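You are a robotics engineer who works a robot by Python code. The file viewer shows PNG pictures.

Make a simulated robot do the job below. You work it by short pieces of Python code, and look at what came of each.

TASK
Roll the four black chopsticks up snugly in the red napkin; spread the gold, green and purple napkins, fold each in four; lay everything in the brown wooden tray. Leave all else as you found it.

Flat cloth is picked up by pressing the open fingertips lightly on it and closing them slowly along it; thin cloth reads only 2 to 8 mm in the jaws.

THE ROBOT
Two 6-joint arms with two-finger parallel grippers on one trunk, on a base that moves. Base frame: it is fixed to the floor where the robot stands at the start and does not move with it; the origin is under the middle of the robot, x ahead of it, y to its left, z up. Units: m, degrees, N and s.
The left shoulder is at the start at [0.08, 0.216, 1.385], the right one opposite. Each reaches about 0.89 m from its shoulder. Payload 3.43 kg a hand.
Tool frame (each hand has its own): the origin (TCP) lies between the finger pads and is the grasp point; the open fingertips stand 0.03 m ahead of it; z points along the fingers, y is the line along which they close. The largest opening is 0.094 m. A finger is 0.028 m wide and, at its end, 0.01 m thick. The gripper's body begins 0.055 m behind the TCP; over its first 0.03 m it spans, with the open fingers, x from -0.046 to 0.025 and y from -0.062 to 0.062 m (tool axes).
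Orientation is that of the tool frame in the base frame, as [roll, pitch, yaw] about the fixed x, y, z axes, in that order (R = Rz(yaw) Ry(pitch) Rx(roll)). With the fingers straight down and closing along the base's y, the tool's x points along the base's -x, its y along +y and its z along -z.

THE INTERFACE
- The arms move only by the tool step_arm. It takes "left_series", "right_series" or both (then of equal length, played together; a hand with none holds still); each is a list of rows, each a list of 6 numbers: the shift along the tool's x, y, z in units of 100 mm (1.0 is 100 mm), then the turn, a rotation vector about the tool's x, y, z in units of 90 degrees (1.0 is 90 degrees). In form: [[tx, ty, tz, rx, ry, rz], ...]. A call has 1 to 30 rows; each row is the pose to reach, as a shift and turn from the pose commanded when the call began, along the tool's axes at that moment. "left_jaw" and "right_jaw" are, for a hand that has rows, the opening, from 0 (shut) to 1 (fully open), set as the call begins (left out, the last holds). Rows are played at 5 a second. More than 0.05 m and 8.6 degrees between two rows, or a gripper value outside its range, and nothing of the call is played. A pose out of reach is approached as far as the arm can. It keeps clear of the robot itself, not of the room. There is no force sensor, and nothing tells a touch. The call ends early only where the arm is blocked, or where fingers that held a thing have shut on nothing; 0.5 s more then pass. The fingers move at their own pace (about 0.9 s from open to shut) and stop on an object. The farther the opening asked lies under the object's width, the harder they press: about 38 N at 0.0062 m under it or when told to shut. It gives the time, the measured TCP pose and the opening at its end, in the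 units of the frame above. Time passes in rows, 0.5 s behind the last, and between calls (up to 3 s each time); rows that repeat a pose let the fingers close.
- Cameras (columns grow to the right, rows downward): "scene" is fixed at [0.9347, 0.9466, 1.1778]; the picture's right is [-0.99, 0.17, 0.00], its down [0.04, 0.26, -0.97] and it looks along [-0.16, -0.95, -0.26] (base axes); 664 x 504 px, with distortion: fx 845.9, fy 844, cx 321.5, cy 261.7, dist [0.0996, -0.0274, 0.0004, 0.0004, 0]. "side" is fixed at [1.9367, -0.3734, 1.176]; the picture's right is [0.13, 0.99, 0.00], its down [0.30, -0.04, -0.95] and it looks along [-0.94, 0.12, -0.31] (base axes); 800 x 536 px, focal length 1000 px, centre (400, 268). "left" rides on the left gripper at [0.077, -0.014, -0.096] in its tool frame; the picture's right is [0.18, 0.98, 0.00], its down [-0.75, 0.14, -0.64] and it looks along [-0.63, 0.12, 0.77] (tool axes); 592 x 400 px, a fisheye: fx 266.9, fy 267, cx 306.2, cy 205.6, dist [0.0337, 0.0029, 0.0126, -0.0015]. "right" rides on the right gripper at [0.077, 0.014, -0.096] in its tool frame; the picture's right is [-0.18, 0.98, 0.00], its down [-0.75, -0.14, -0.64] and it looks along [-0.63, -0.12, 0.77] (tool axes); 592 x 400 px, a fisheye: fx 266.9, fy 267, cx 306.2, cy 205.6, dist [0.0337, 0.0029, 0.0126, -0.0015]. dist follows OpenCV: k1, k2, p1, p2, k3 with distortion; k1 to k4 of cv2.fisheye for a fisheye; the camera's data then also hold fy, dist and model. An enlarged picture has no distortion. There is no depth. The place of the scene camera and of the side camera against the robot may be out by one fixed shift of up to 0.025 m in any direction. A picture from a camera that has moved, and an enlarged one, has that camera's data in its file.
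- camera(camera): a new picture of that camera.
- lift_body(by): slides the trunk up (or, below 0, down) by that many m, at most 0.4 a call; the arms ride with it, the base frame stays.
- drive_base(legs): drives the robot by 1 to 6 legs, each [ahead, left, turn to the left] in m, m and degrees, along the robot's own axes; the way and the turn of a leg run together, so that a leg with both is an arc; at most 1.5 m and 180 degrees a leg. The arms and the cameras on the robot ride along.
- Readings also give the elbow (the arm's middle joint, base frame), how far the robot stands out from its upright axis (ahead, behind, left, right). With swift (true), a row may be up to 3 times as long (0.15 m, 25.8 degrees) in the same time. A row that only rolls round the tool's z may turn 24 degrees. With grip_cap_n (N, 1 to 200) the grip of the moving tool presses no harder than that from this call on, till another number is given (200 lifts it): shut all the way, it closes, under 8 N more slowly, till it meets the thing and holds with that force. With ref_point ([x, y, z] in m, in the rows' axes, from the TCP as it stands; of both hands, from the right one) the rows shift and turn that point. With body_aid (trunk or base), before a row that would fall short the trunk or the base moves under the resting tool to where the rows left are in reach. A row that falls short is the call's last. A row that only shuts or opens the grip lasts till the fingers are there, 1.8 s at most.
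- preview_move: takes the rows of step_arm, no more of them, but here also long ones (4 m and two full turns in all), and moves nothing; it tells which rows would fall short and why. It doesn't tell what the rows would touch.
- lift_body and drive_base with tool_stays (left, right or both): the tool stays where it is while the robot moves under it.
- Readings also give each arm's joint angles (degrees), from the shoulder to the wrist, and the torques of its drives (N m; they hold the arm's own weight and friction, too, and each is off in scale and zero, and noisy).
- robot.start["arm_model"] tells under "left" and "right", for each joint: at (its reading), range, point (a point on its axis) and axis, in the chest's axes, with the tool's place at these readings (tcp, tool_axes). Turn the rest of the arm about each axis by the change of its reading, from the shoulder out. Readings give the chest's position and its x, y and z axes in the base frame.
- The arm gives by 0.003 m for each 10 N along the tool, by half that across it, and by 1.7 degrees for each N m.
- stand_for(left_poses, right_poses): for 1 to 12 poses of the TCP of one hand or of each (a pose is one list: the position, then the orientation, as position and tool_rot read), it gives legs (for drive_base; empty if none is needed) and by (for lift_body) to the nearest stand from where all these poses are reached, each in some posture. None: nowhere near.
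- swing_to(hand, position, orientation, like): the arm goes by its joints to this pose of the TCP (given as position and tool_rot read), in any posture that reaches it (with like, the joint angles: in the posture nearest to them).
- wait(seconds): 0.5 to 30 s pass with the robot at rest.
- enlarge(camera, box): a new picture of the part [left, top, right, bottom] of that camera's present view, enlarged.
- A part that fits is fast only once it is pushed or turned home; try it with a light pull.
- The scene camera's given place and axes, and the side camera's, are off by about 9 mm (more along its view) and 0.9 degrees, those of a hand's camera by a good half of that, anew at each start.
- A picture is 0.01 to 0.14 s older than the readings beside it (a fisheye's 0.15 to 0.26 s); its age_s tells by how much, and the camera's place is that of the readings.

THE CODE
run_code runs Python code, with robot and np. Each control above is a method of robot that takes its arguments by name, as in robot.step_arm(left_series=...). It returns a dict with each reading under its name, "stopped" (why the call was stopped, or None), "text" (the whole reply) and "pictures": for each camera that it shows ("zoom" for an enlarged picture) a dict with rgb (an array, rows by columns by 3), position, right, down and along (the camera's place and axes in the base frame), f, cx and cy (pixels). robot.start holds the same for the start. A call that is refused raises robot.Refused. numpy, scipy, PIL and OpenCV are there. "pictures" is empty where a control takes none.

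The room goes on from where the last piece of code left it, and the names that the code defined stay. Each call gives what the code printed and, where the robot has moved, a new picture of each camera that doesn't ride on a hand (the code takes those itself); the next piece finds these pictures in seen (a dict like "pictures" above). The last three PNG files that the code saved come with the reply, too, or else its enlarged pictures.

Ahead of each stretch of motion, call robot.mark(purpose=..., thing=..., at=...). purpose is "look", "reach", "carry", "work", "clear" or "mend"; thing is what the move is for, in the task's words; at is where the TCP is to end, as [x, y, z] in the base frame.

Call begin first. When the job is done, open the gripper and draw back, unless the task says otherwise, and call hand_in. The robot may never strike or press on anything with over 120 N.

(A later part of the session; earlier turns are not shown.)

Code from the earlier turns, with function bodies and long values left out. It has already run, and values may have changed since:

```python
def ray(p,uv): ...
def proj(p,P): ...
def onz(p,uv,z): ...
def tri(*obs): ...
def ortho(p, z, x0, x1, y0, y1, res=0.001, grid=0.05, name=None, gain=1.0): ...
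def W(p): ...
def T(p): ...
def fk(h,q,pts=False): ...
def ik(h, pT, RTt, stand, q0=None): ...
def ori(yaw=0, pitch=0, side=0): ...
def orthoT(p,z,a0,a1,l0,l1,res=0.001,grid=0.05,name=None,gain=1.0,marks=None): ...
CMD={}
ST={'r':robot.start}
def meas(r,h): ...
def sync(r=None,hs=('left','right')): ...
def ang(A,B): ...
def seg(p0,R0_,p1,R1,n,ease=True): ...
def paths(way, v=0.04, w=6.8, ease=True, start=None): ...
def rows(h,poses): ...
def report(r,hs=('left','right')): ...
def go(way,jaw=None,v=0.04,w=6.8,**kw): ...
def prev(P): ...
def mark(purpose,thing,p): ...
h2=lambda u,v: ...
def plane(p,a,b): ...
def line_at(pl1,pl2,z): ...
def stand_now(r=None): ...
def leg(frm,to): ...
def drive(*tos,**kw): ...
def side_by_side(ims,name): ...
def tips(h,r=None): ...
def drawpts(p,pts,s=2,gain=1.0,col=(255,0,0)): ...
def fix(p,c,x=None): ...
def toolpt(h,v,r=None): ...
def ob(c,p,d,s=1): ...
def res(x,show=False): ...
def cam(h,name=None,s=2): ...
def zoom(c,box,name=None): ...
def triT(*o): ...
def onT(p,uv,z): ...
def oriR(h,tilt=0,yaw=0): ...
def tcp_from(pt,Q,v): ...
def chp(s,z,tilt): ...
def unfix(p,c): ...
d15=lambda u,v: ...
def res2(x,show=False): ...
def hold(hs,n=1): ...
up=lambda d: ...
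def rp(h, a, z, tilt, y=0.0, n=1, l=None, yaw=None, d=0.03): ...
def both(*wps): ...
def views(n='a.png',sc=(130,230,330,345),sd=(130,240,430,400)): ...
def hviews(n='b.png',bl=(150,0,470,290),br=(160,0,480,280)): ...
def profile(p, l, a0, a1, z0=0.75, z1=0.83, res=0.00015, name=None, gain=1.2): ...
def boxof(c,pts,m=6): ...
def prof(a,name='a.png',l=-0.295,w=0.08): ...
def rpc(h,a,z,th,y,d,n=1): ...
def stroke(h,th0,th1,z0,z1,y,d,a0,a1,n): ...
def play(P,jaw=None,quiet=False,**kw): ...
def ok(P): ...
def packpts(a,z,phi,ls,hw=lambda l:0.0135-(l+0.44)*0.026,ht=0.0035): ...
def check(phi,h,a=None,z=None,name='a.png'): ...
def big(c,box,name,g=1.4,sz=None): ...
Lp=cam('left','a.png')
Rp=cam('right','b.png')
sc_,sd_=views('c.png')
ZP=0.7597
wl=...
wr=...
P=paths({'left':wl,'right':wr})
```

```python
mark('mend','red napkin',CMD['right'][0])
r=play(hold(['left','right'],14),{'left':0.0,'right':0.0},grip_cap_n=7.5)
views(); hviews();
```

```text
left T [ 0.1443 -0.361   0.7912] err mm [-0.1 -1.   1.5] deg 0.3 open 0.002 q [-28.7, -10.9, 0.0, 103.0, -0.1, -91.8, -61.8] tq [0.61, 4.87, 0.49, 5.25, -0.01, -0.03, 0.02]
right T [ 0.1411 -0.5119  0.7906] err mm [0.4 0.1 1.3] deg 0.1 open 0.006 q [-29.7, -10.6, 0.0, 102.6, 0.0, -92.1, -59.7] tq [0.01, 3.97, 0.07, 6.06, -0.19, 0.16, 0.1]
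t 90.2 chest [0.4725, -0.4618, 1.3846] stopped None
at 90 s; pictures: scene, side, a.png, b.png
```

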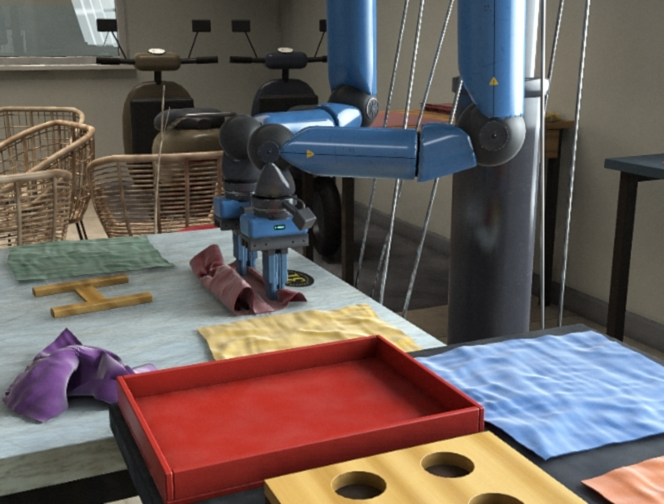

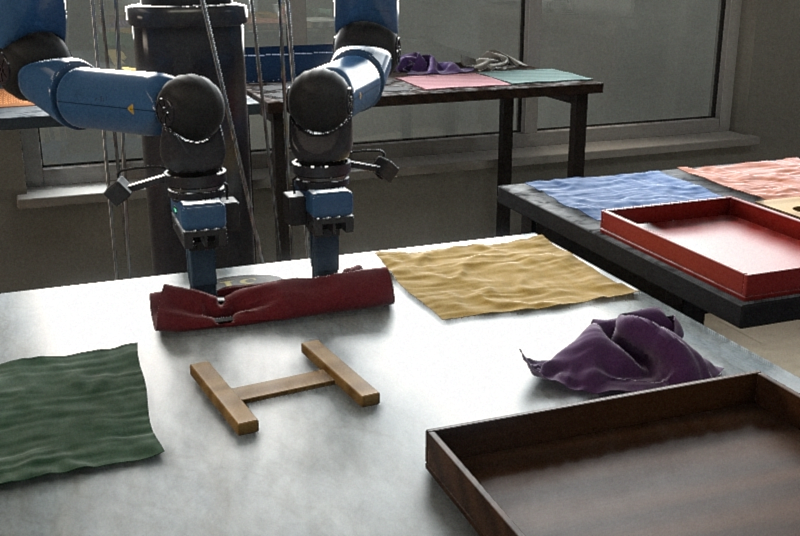

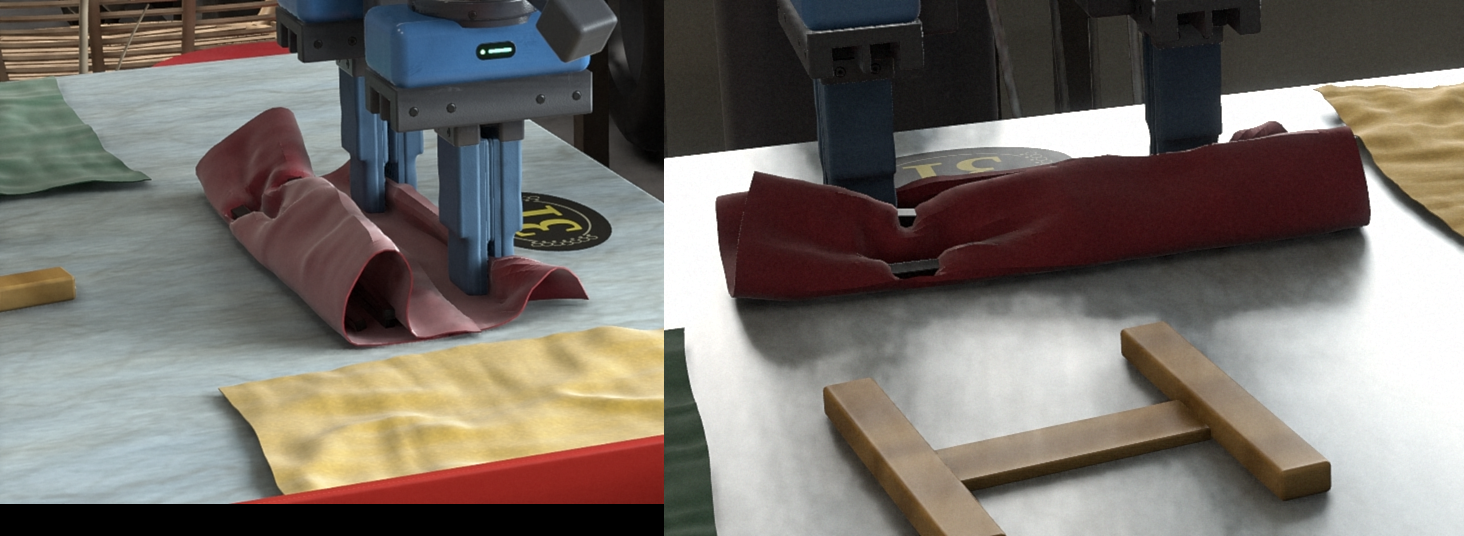

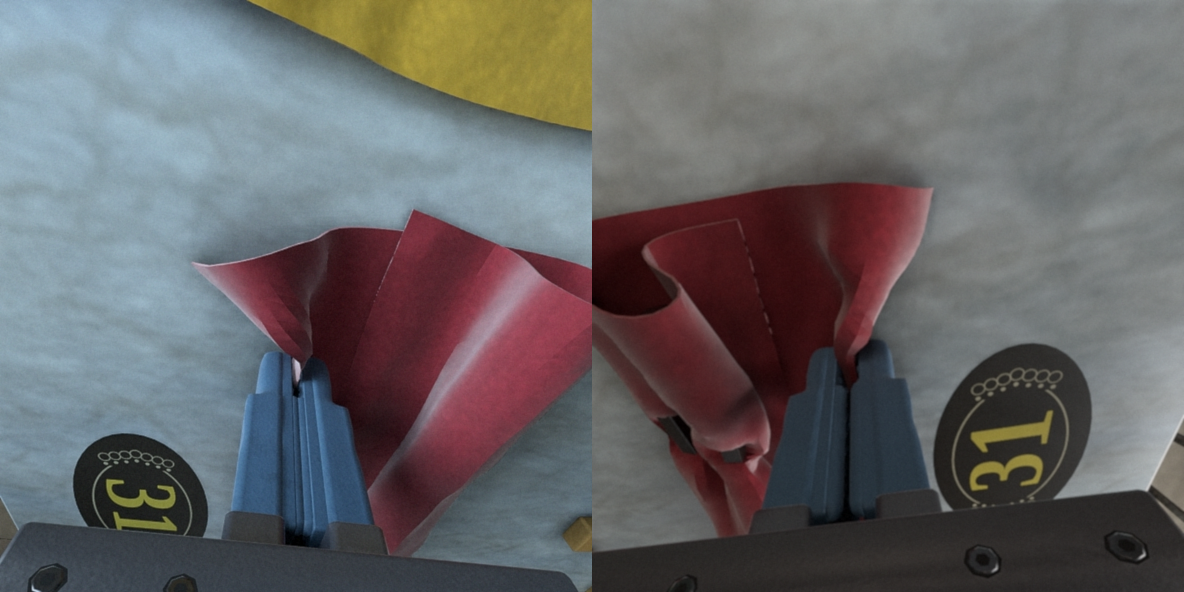

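```python
way=both((0.138,0.767,0,0,1),(0.095,0.769,0,0,3),(0.105,0.795,0,0,2),(0.135,0.818,0,0,2),(0.185,0.842,0,0,3))
mark('mend','red napkin',way['right'][-1][0])
r=play(ok(paths(way)),grip_cap_n=15)
prof(0.19,'c.png')
views(); hviews();
```

```text
left T [ 0.1862 -0.3608  0.8722] err mm [-0.2 -0.8  0.2] deg 0.2 open 0.002 q [-25.0, -4.2, 0.0, 111.1, 0.0, -107.1, -65.6] tq [1.41, 7.35, 0.45, 6.42, -0.28, -0.07, -0.04]
right T [ 0.184  -0.5123  0.872 ] err mm [ 0.3 -0.3  0. ] deg 0.1 open 0.002 q [-25.9, -4.0, 0.0, 110.9, 0.0, -106.9, -63.5] tq [0.1, 6.61, 0.17, 7.3, -0.4, 0.01, 0.1]
t 92.9 chest [0.4725, -0.4618, 1.3845] stopped None
at 93 s; pictures: scene, side, c.png, a.png, b.png
```

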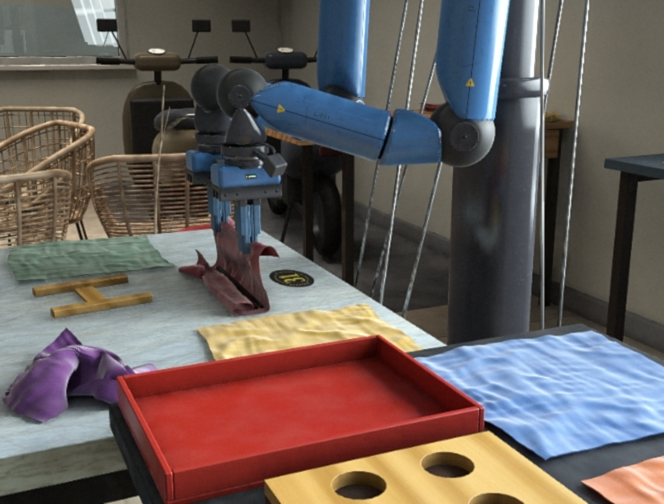

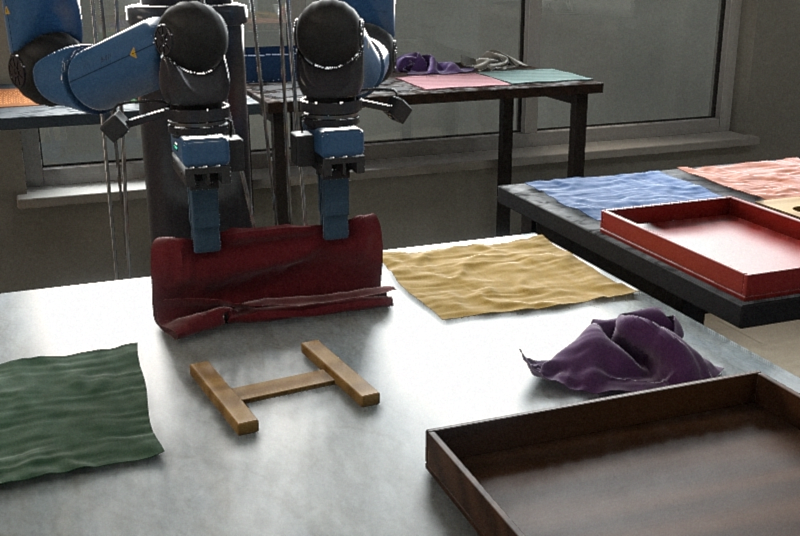

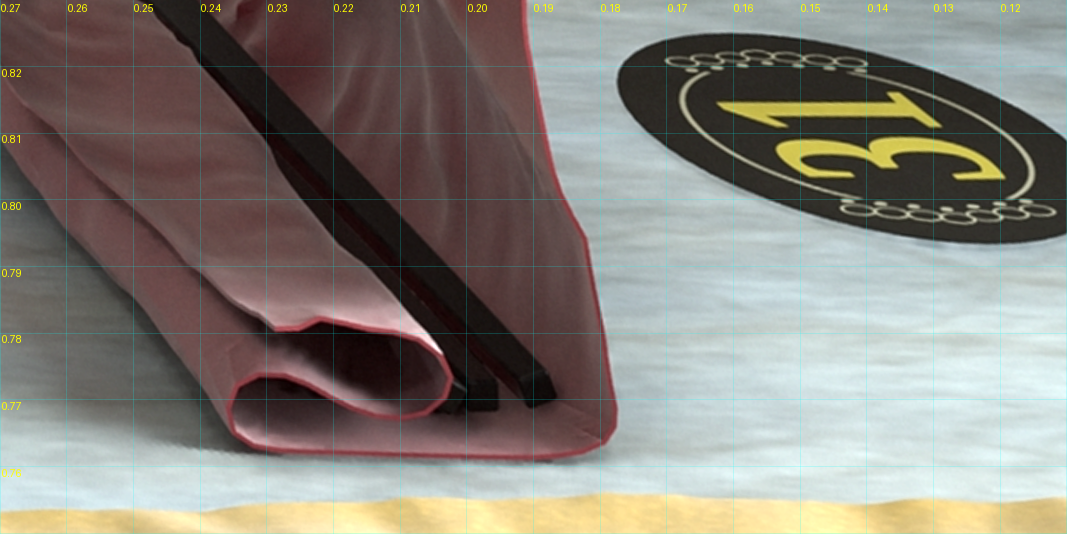

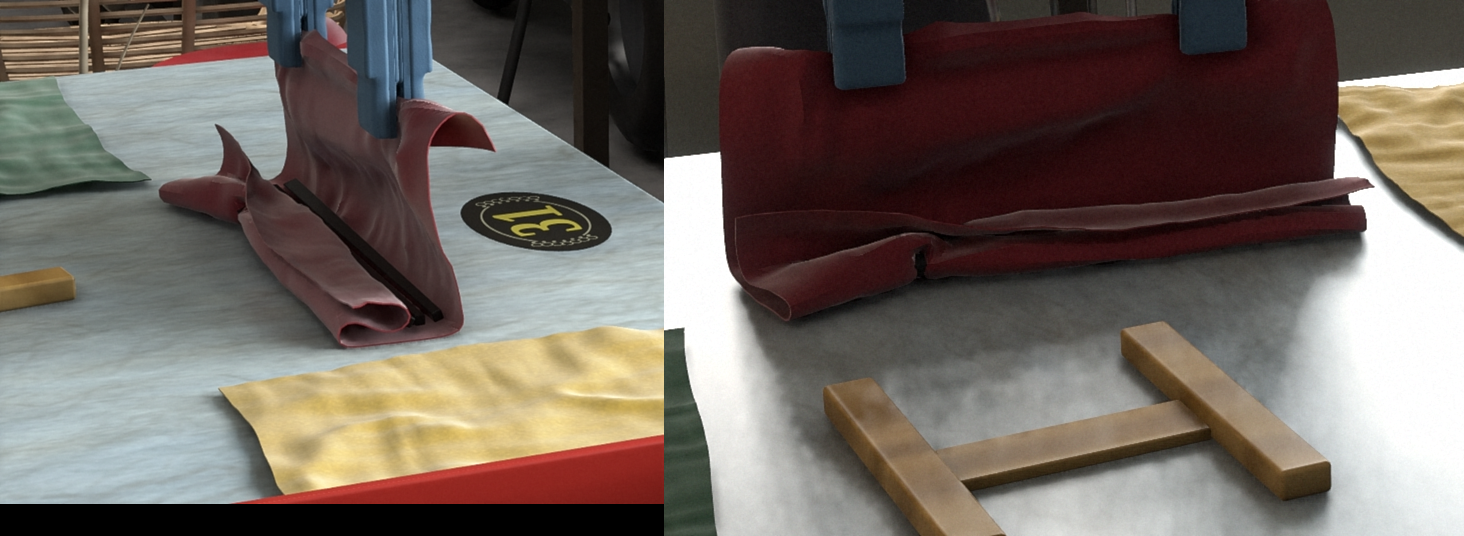

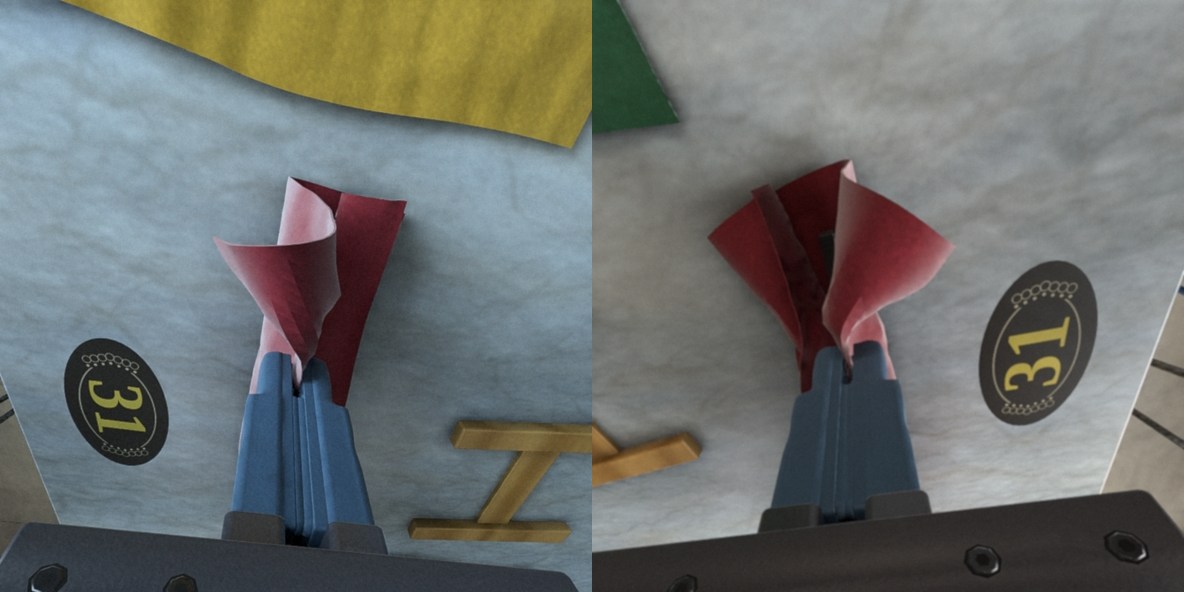

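```python
way=both((0.215,0.860,0,0,3),(0.235,0.866,0,0,2))
mark('mend','red napkin',way['right'][-1][0])
r=play(ok(paths(way)))
prof(0.215,'c.png')
views(); big('scene',[170,230,290,330],'b.png');
```

```text
left T [ 0.2364 -0.3605  0.8961] err mm [ 0.  -0.5  0.1] deg 0.2 open 0.002 q [-21.7, 3.7, 0.0, 106.7, 0.0, -110.6, -68.9] tq [0.37, 10.32, 0.27, 6.87, -0.24, -0.02, 0.02]
right T [ 0.2343 -0.5117  0.8954] err mm [ 0.6  0.3 -0.6] deg 0.2 open 0.002 q [-22.7, 3.9, 0.0, 106.3, 0.0, -110.3, -66.7] tq [0.34, 9.19, 0.03, 7.41, -0.31, 0.06, 0.08]
t 94.9 chest [0.4727, -0.4617, 1.3845] stopped None
at 95 s; pictures: scene, side, c.png, a.png, b.png
```

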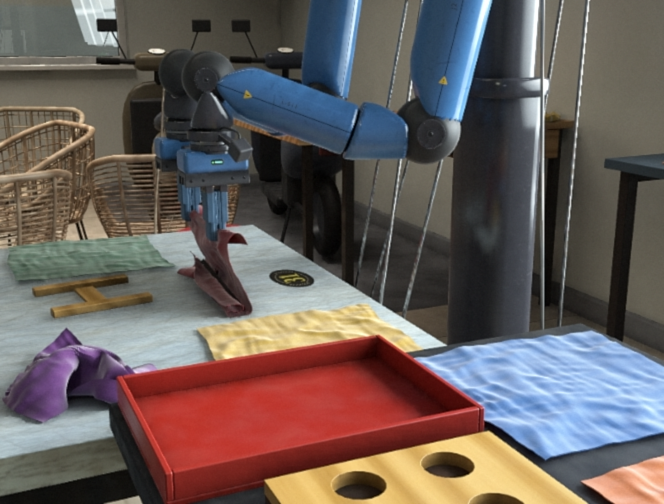

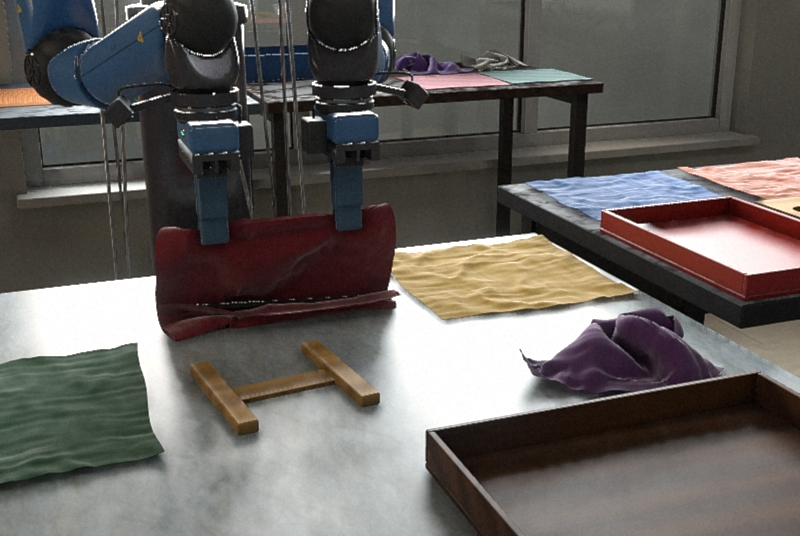

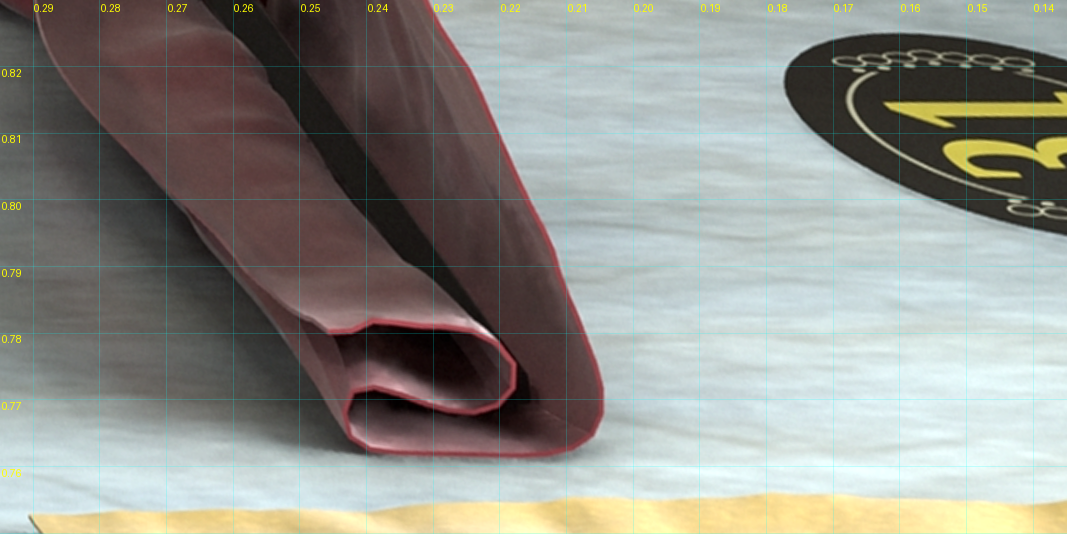

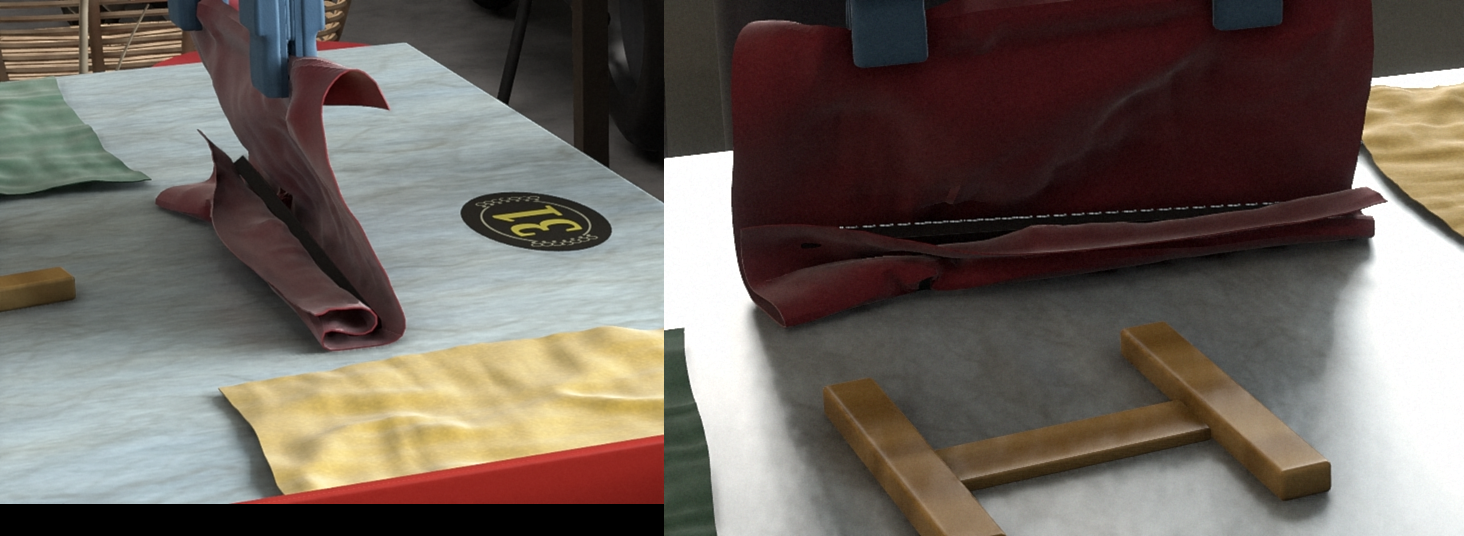

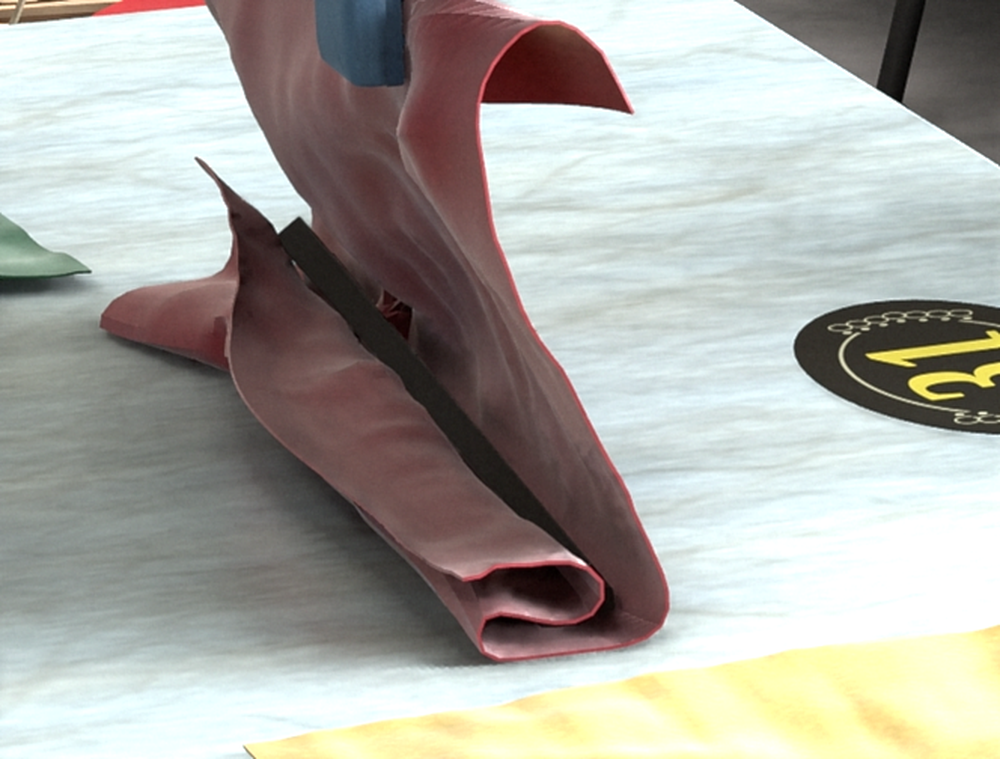

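```python
way=both((0.272,0.849,0,0,2),(0.292,0.822,0,0,2),(0.297,0.797,0,0,2),(0.295,0.778,0,0,2),(0.292,0.768,0,0,2))
mark('work','red napkin',way['right'][-1][0])
r=play(ok(paths(way)))
prof(0.245,'c.png')
views(); hviews();
```

```text
left T [ 0.2932 -0.3606  0.7979] err mm [-0.1 -0.6 -0.1] deg 0.2 open 0.002 q [-18.8, 11.1, 0.0, 79.7, 0.0, -90.9, -71.8] tq [0.75, 13.08, 0.22, 6.35, -0.14, 0.03, 0.04]
right T [ 0.2914 -0.5119  0.798 ] err mm [0.7 0.1 0. ] deg 0.1 open 0.002 q [-19.8, 11.3, 0.0, 79.4, 0.0, -90.7, -69.6] tq [0.39, 12.1, -0.01, 6.61, -0.27, 0.05, 0.07]
t 97.9 chest [0.4731, -0.4616, 1.3845] stopped None
at 98 s; pictures: scene, side, c.png, a.png, b.png
```

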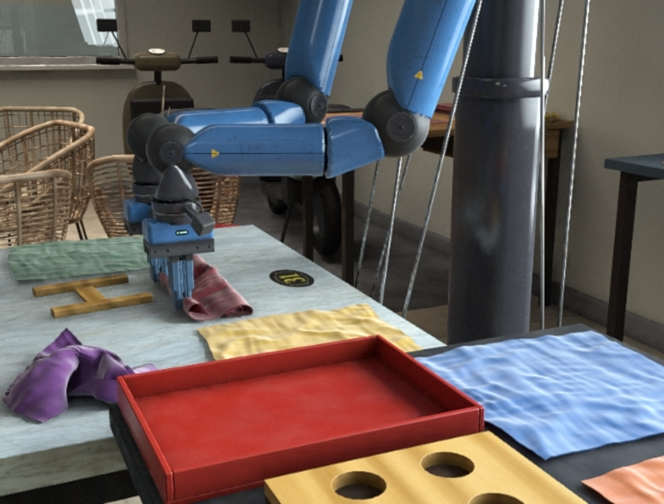

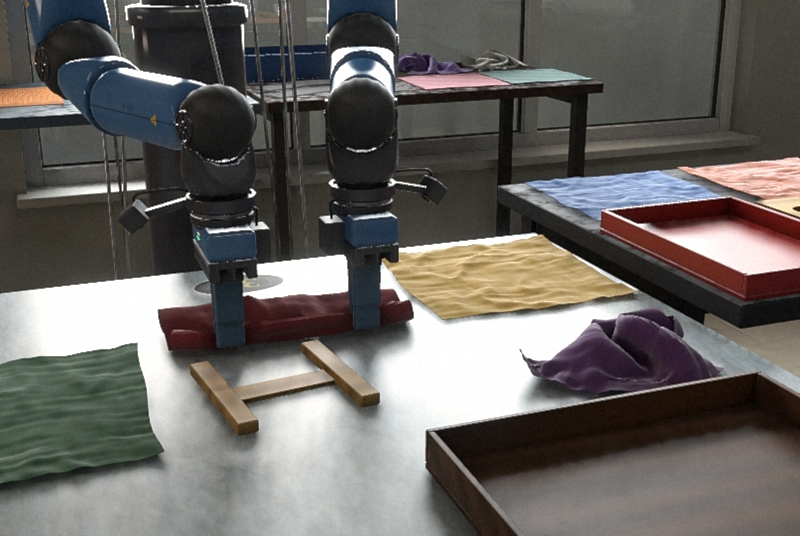

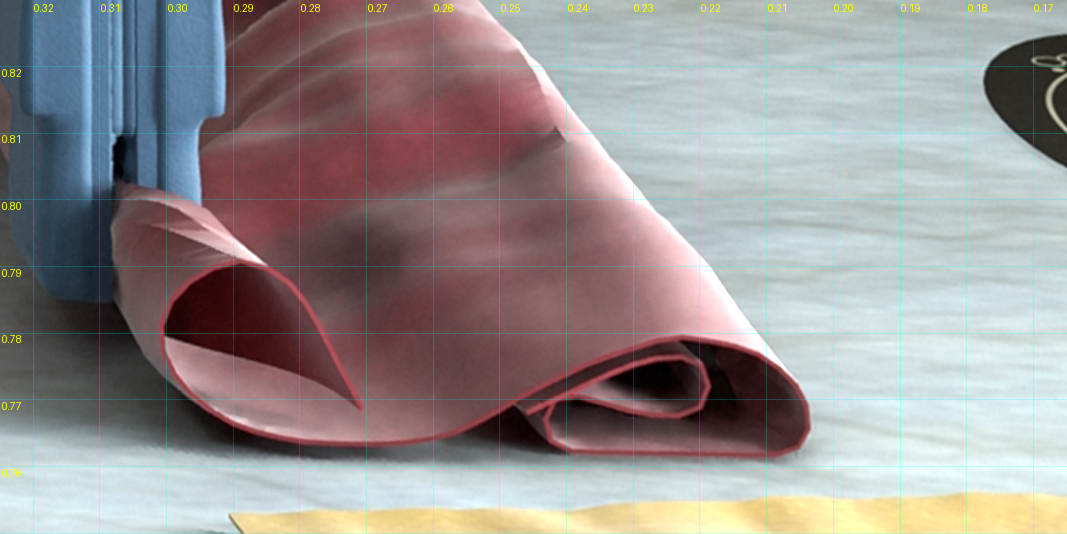

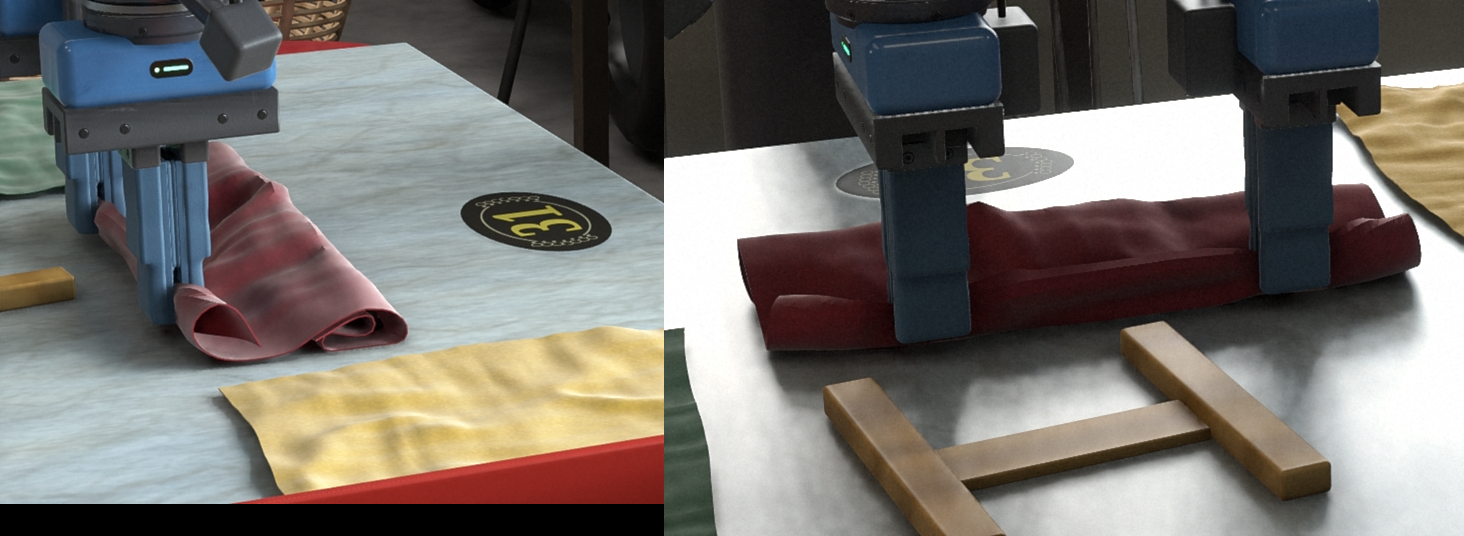

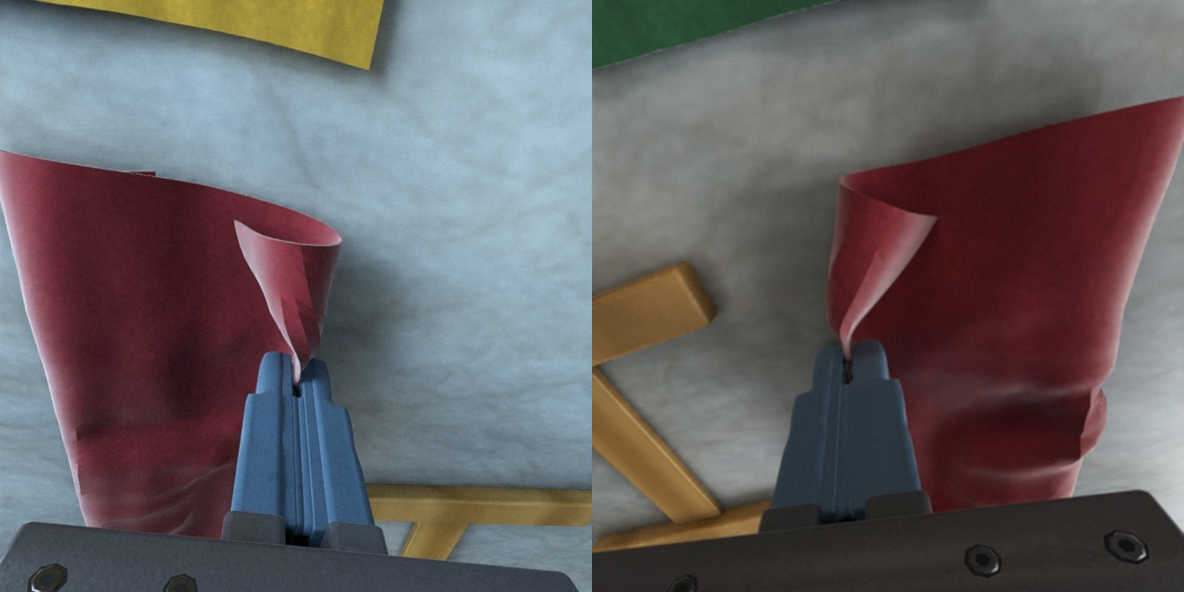

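```python
way=both((0.292,0.768,0,0,2),(0.312,0.770,0,0,2),(0.330,0.777,0,0,2),(0.325,0.805,0,0,2))
for h,l in(('left',-0.367),('right',-0.527)): way[h].append(rp(h,0.24,0.825,0,0,4,l=l))
mark('clear','red napkin',way['right'][-1][0])
r=play(ok(paths(way)),{'left':0.018,'right':0.018})
prof(0.245,'c.png')
sc_,sd_=views(); hl_,hr_=hviews();
```

```text
left T [ 0.2407 -0.3675  0.8553] err mm [-0.5 -0.5  0.3] deg 0.2 open 0.018 q [-22.4, 3.6, 0.0, 99.4, -0.1, -103.1, -68.2] tq [1.07, 11.13, 0.25, 6.51, 0.08, -0.1, -0.05]
right T [ 0.239  -0.527   0.8548] err mm [ 0.5 -0.  -0.2] deg 0.1 open 0.018 q [-20.3, 2.6, 0.0, 100.5, -0.1, -103.1, -69.2] tq [0.49, 9.92, 0.05, 6.84, -0.08, -0.08, 0.03]
t 101.3 chest [0.473, -0.4617, 1.3845] stopped None
at 101 s; pictures: scene, side, c.png, a.png, b.png
```

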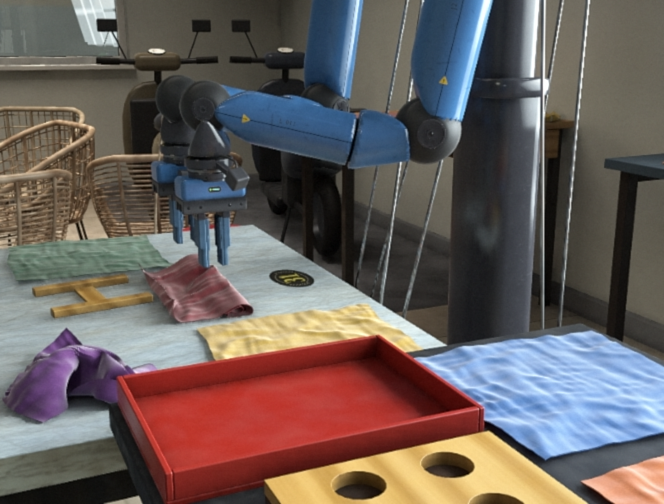

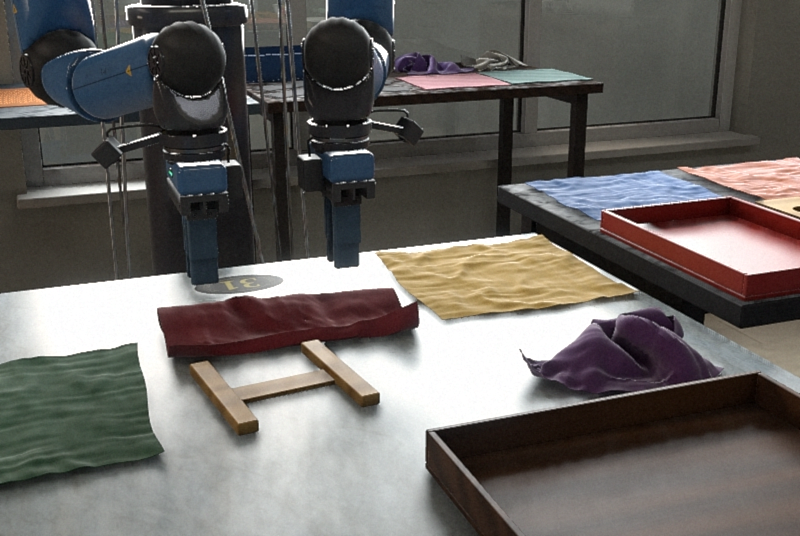

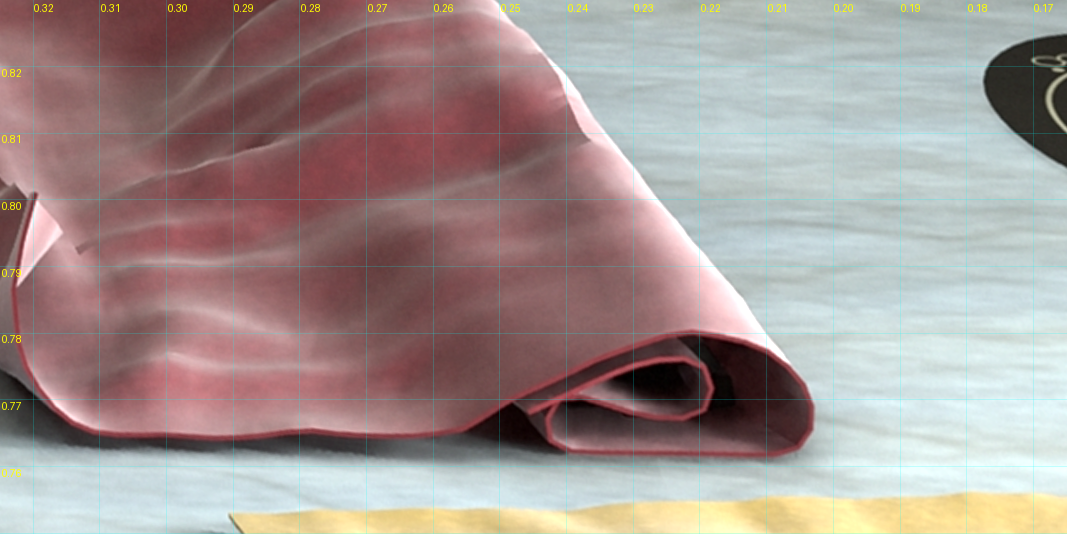

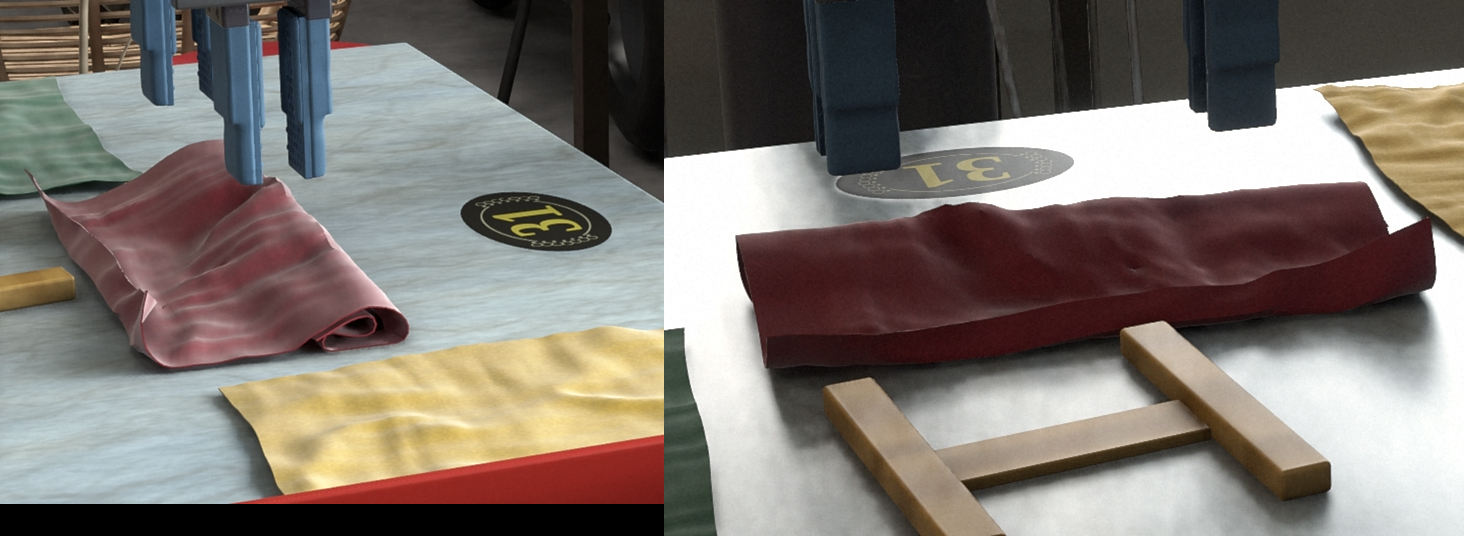

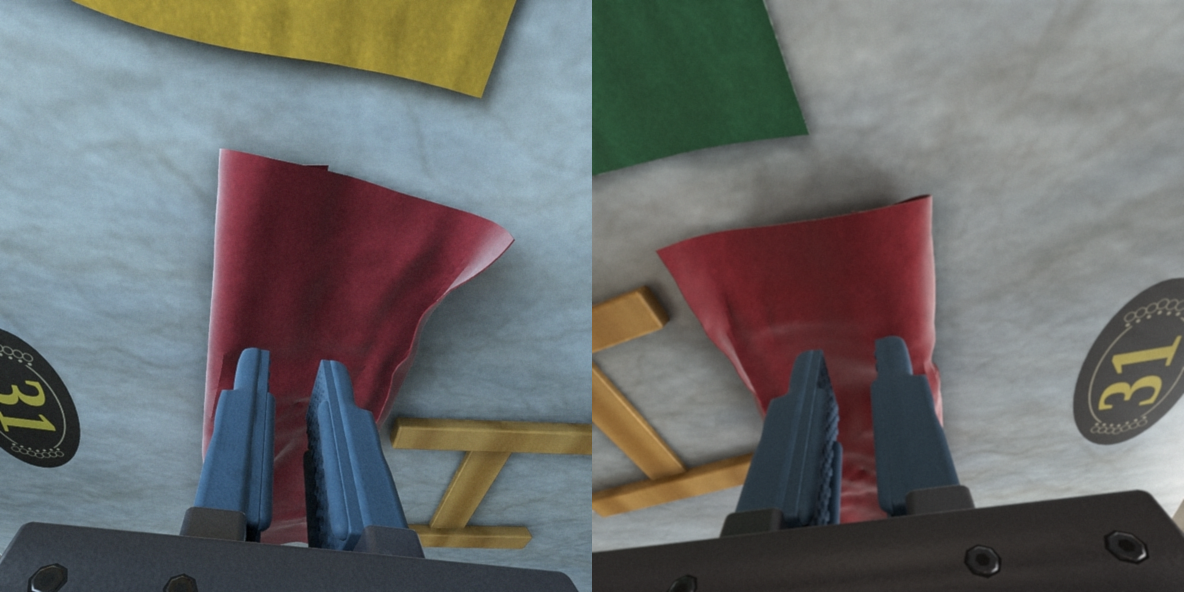

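```python
print('front L',onT(hl_,[(220,152),(213,280),(207,400),(203,460)],0.769))
print('front R',onT(hr_,[(340,197),(345,300),(343,360),(349,400)],0.771))
print('top sil side',onT(sd_,[(738-664,235),(850-664,228),(965-664,204),(1100-664,204),(1230-664,190),(1366-664,184)],0.780))
print('ends',onT(hl_,[(328,166)],0.765),onT(hr_,[(340,197)],0.771))
```

```text
front L [[ 0.2025 -0.2997  0.769 ]
 [ 0.2013 -0.3495  0.769 ]
 [ 0.1999 -0.4216  0.769 ]
 [ 0.1981 -0.474   0.769 ]]
front R [[ 0.197  -0.5728  0.771 ]
 [ 0.1974 -0.5298  0.771 ]
 [ 0.2004 -0.4971  0.771 ]
 [ 0.1985 -0.4696  0.771 ]]
top sil side [[ 0.1859 -0.5709  0.78  ]
 [ 0.1947 -0.5249  0.78  ]
 [ 0.1826 -0.4722  0.78  ]
 [ 0.2043 -0.417   0.78  ]
 [ 0.2076 -0.3581  0.78  ]
 [ 0.2222 -0.2989  0.78  ]]
ends [[ 0.2461 -0.2974  0.765 ]] [[ 0.197  -0.5728  0.771 ]]
at 101 s; pictures: none, as the robot has not moved
```

```python
LH={'left':-0.367,'right':-0.527}; YAW=-1.0
way=both((0.224,0.80,0,0,3),(0.223,0.772,0,0,2),(0.223,0.7628,0,0,2))
mark('reach','red napkin with the chopsticks',way['right'][-1][0])
r=play(ok(paths(way)),{'left':0.064,'right':0.064})
r=play(hold(['left','right'],15),{'left':0.0,'right':0.0},grip_cap_n=3.5)
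prof(0.235,'c.png')
sc_,sd_=views(); hl_,hr_=hviews();
```

```text
left T [ 0.2245 -0.3674  0.7923] err mm [ 0.2 -0.4 -0.5] deg 0.2 open 0.0636 q [-23.4, 1.1, 0.0, 91.0, 0.0, -92.3, -67.1] tq [0.49, 10.21, 0.36, 7.11, -0.04, -0.05, 0.0]
right T [ 0.2219 -0.5269  0.7919] err mm [ 0.5  0.1 -0.9] deg 0.2 open 0.0636 q [-21.2, -0.1, 0.0, 92.2, 0.0, -92.3, -68.2] tq [0.65, 9.16, 0.02, 6.85, -0.1, 0.11, 0.0]
t 103.1 chest [0.4731, -0.4616, 1.3845] stopped None
left T [ 0.2241 -0.3676  0.7932] err mm [-0.1 -0.6  0.4] deg 0.1 open 0.0216 q [-23.4, 0.9, 0.0, 91.4, 0.0, -92.2, -67.0] tq [0.67, 9.3, 0.27, 6.31, -0.06, -0.02, -0.09]
right T [ 0.2224 -0.5266  0.7927] err mm [ 1.   0.4 -0.1] deg 0.2 open 0.0244 q [-21.2, 0.1, 0.0, 92.2, 0.0, -92.4, -68.2] tq [0.47, 8.22, 0.08, 6.69, -0.21, 0.04, 0.05]
t 109.2 chest [0.4728, -0.4617, 1.3845] stopped None
at 109 s; pictures: scene, side, c.png, a.png, b.png
```

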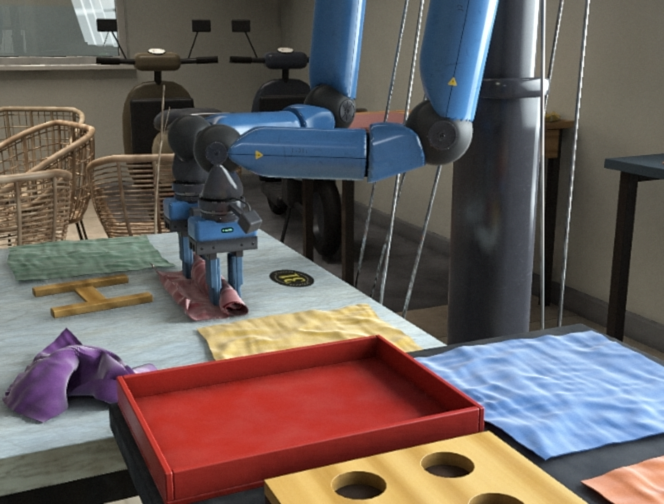

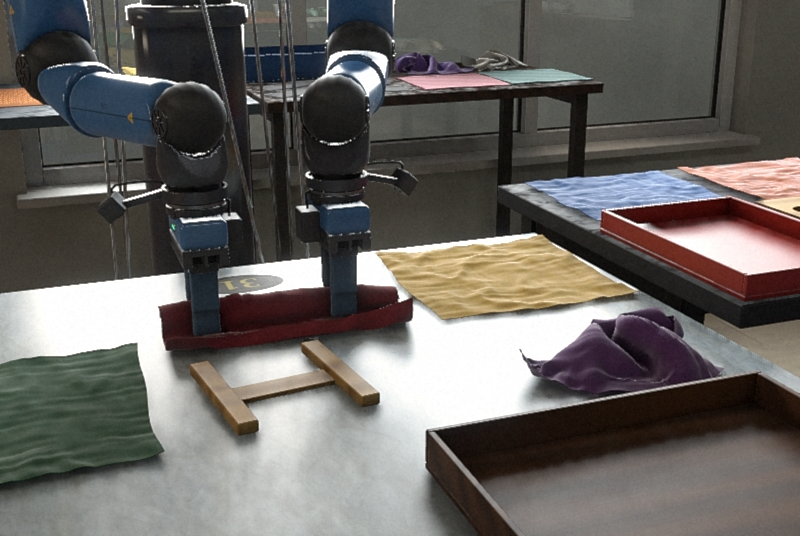

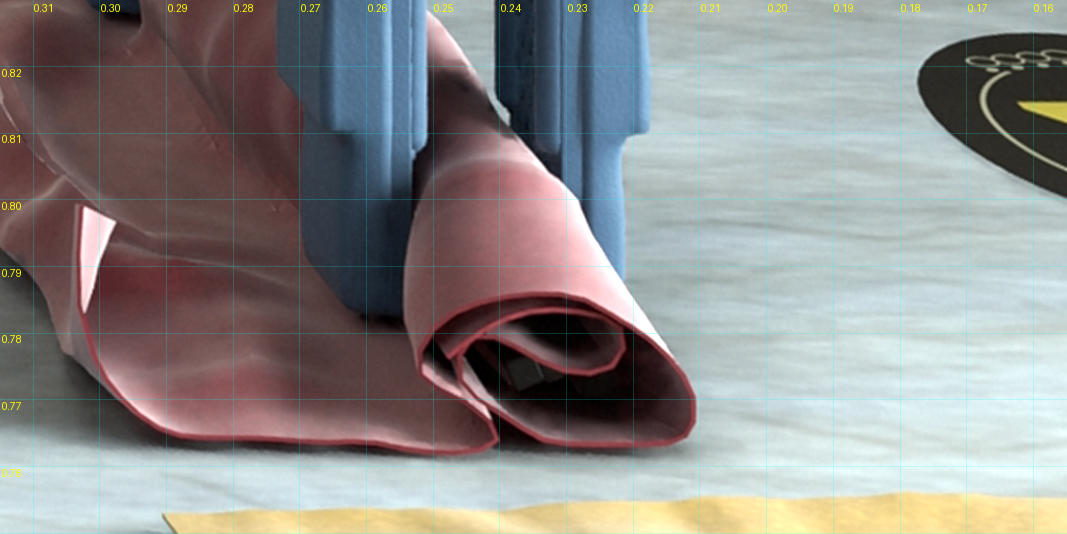

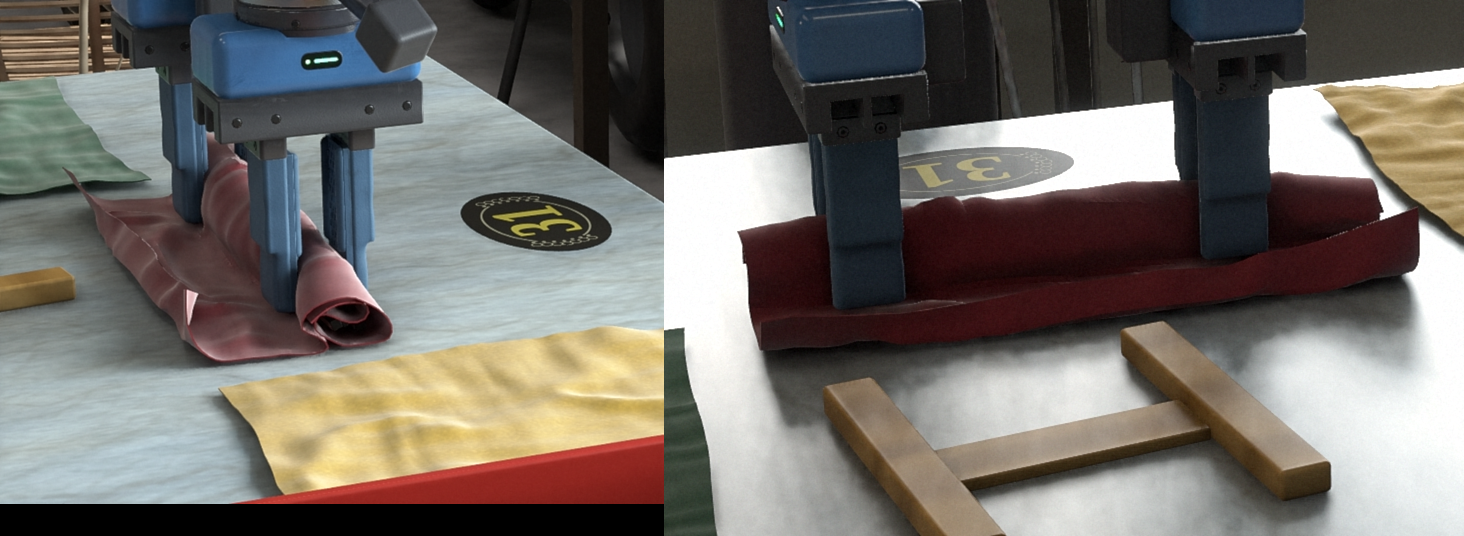

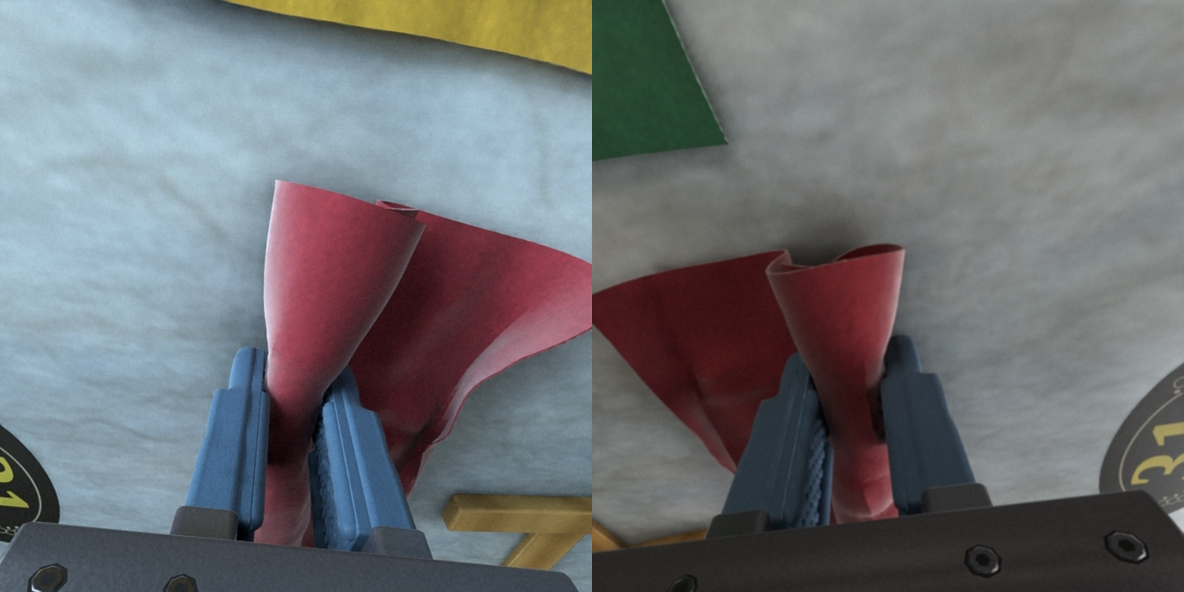

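```python
def bothc(*wps): return {h:[rpc(h,*w) for w in wps] for h in('left','right')}
D0=0.021
way=bothc((0.222,0.782,0,0,D0,2),(0.205,0.825,5,0,D0,3),(0.185,0.852,15,0,D0,3))
mark('work','red napkin with the chopsticks',way['right'][-1][0])
r=play(ok(paths(way)))
profile(zoom('scene',[190,190,320,335]),-0.295,0.12,0.28,0.75,0.88,name='c.png')
sc_,sd_=views(sc=(130,190,330,345),sd=(130,200,430,380));
```

```text
SHORT/STOPPED stopped in row 6 (right hand): the held thing left the tool; the commanded pose is now the measured one []
left T [ 0.2005 -0.3674  0.85  ] err mm [0. 0. 0.] deg 0.0 open 0.0124 q [-26.6, -5.7, 0.0, 108.4, -2.7, -96.9, -64.2] tq [0.69, 7.4, 0.29, 7.07, -0.01, 0.1, 0.01]
right T [ 0.1991 -0.5272  0.849 ] err mm [0. 0. 0.] deg 0.0 open 0.0032 q [-24.2, -6.8, 0.0, 109.3, -2.7, -96.5, -65.7] tq [-0.2, 7.0, 0.0, 7.03, -0.27, 0.22, 0.09]
t 111.0 chest [0.4736, -0.4617, 1.3845] stopped stopped in row 6 (right hand): the held thing left the tool; the commanded pose is now the measured one
at 112 s; pictures: scene, side, c.png, a.png
```

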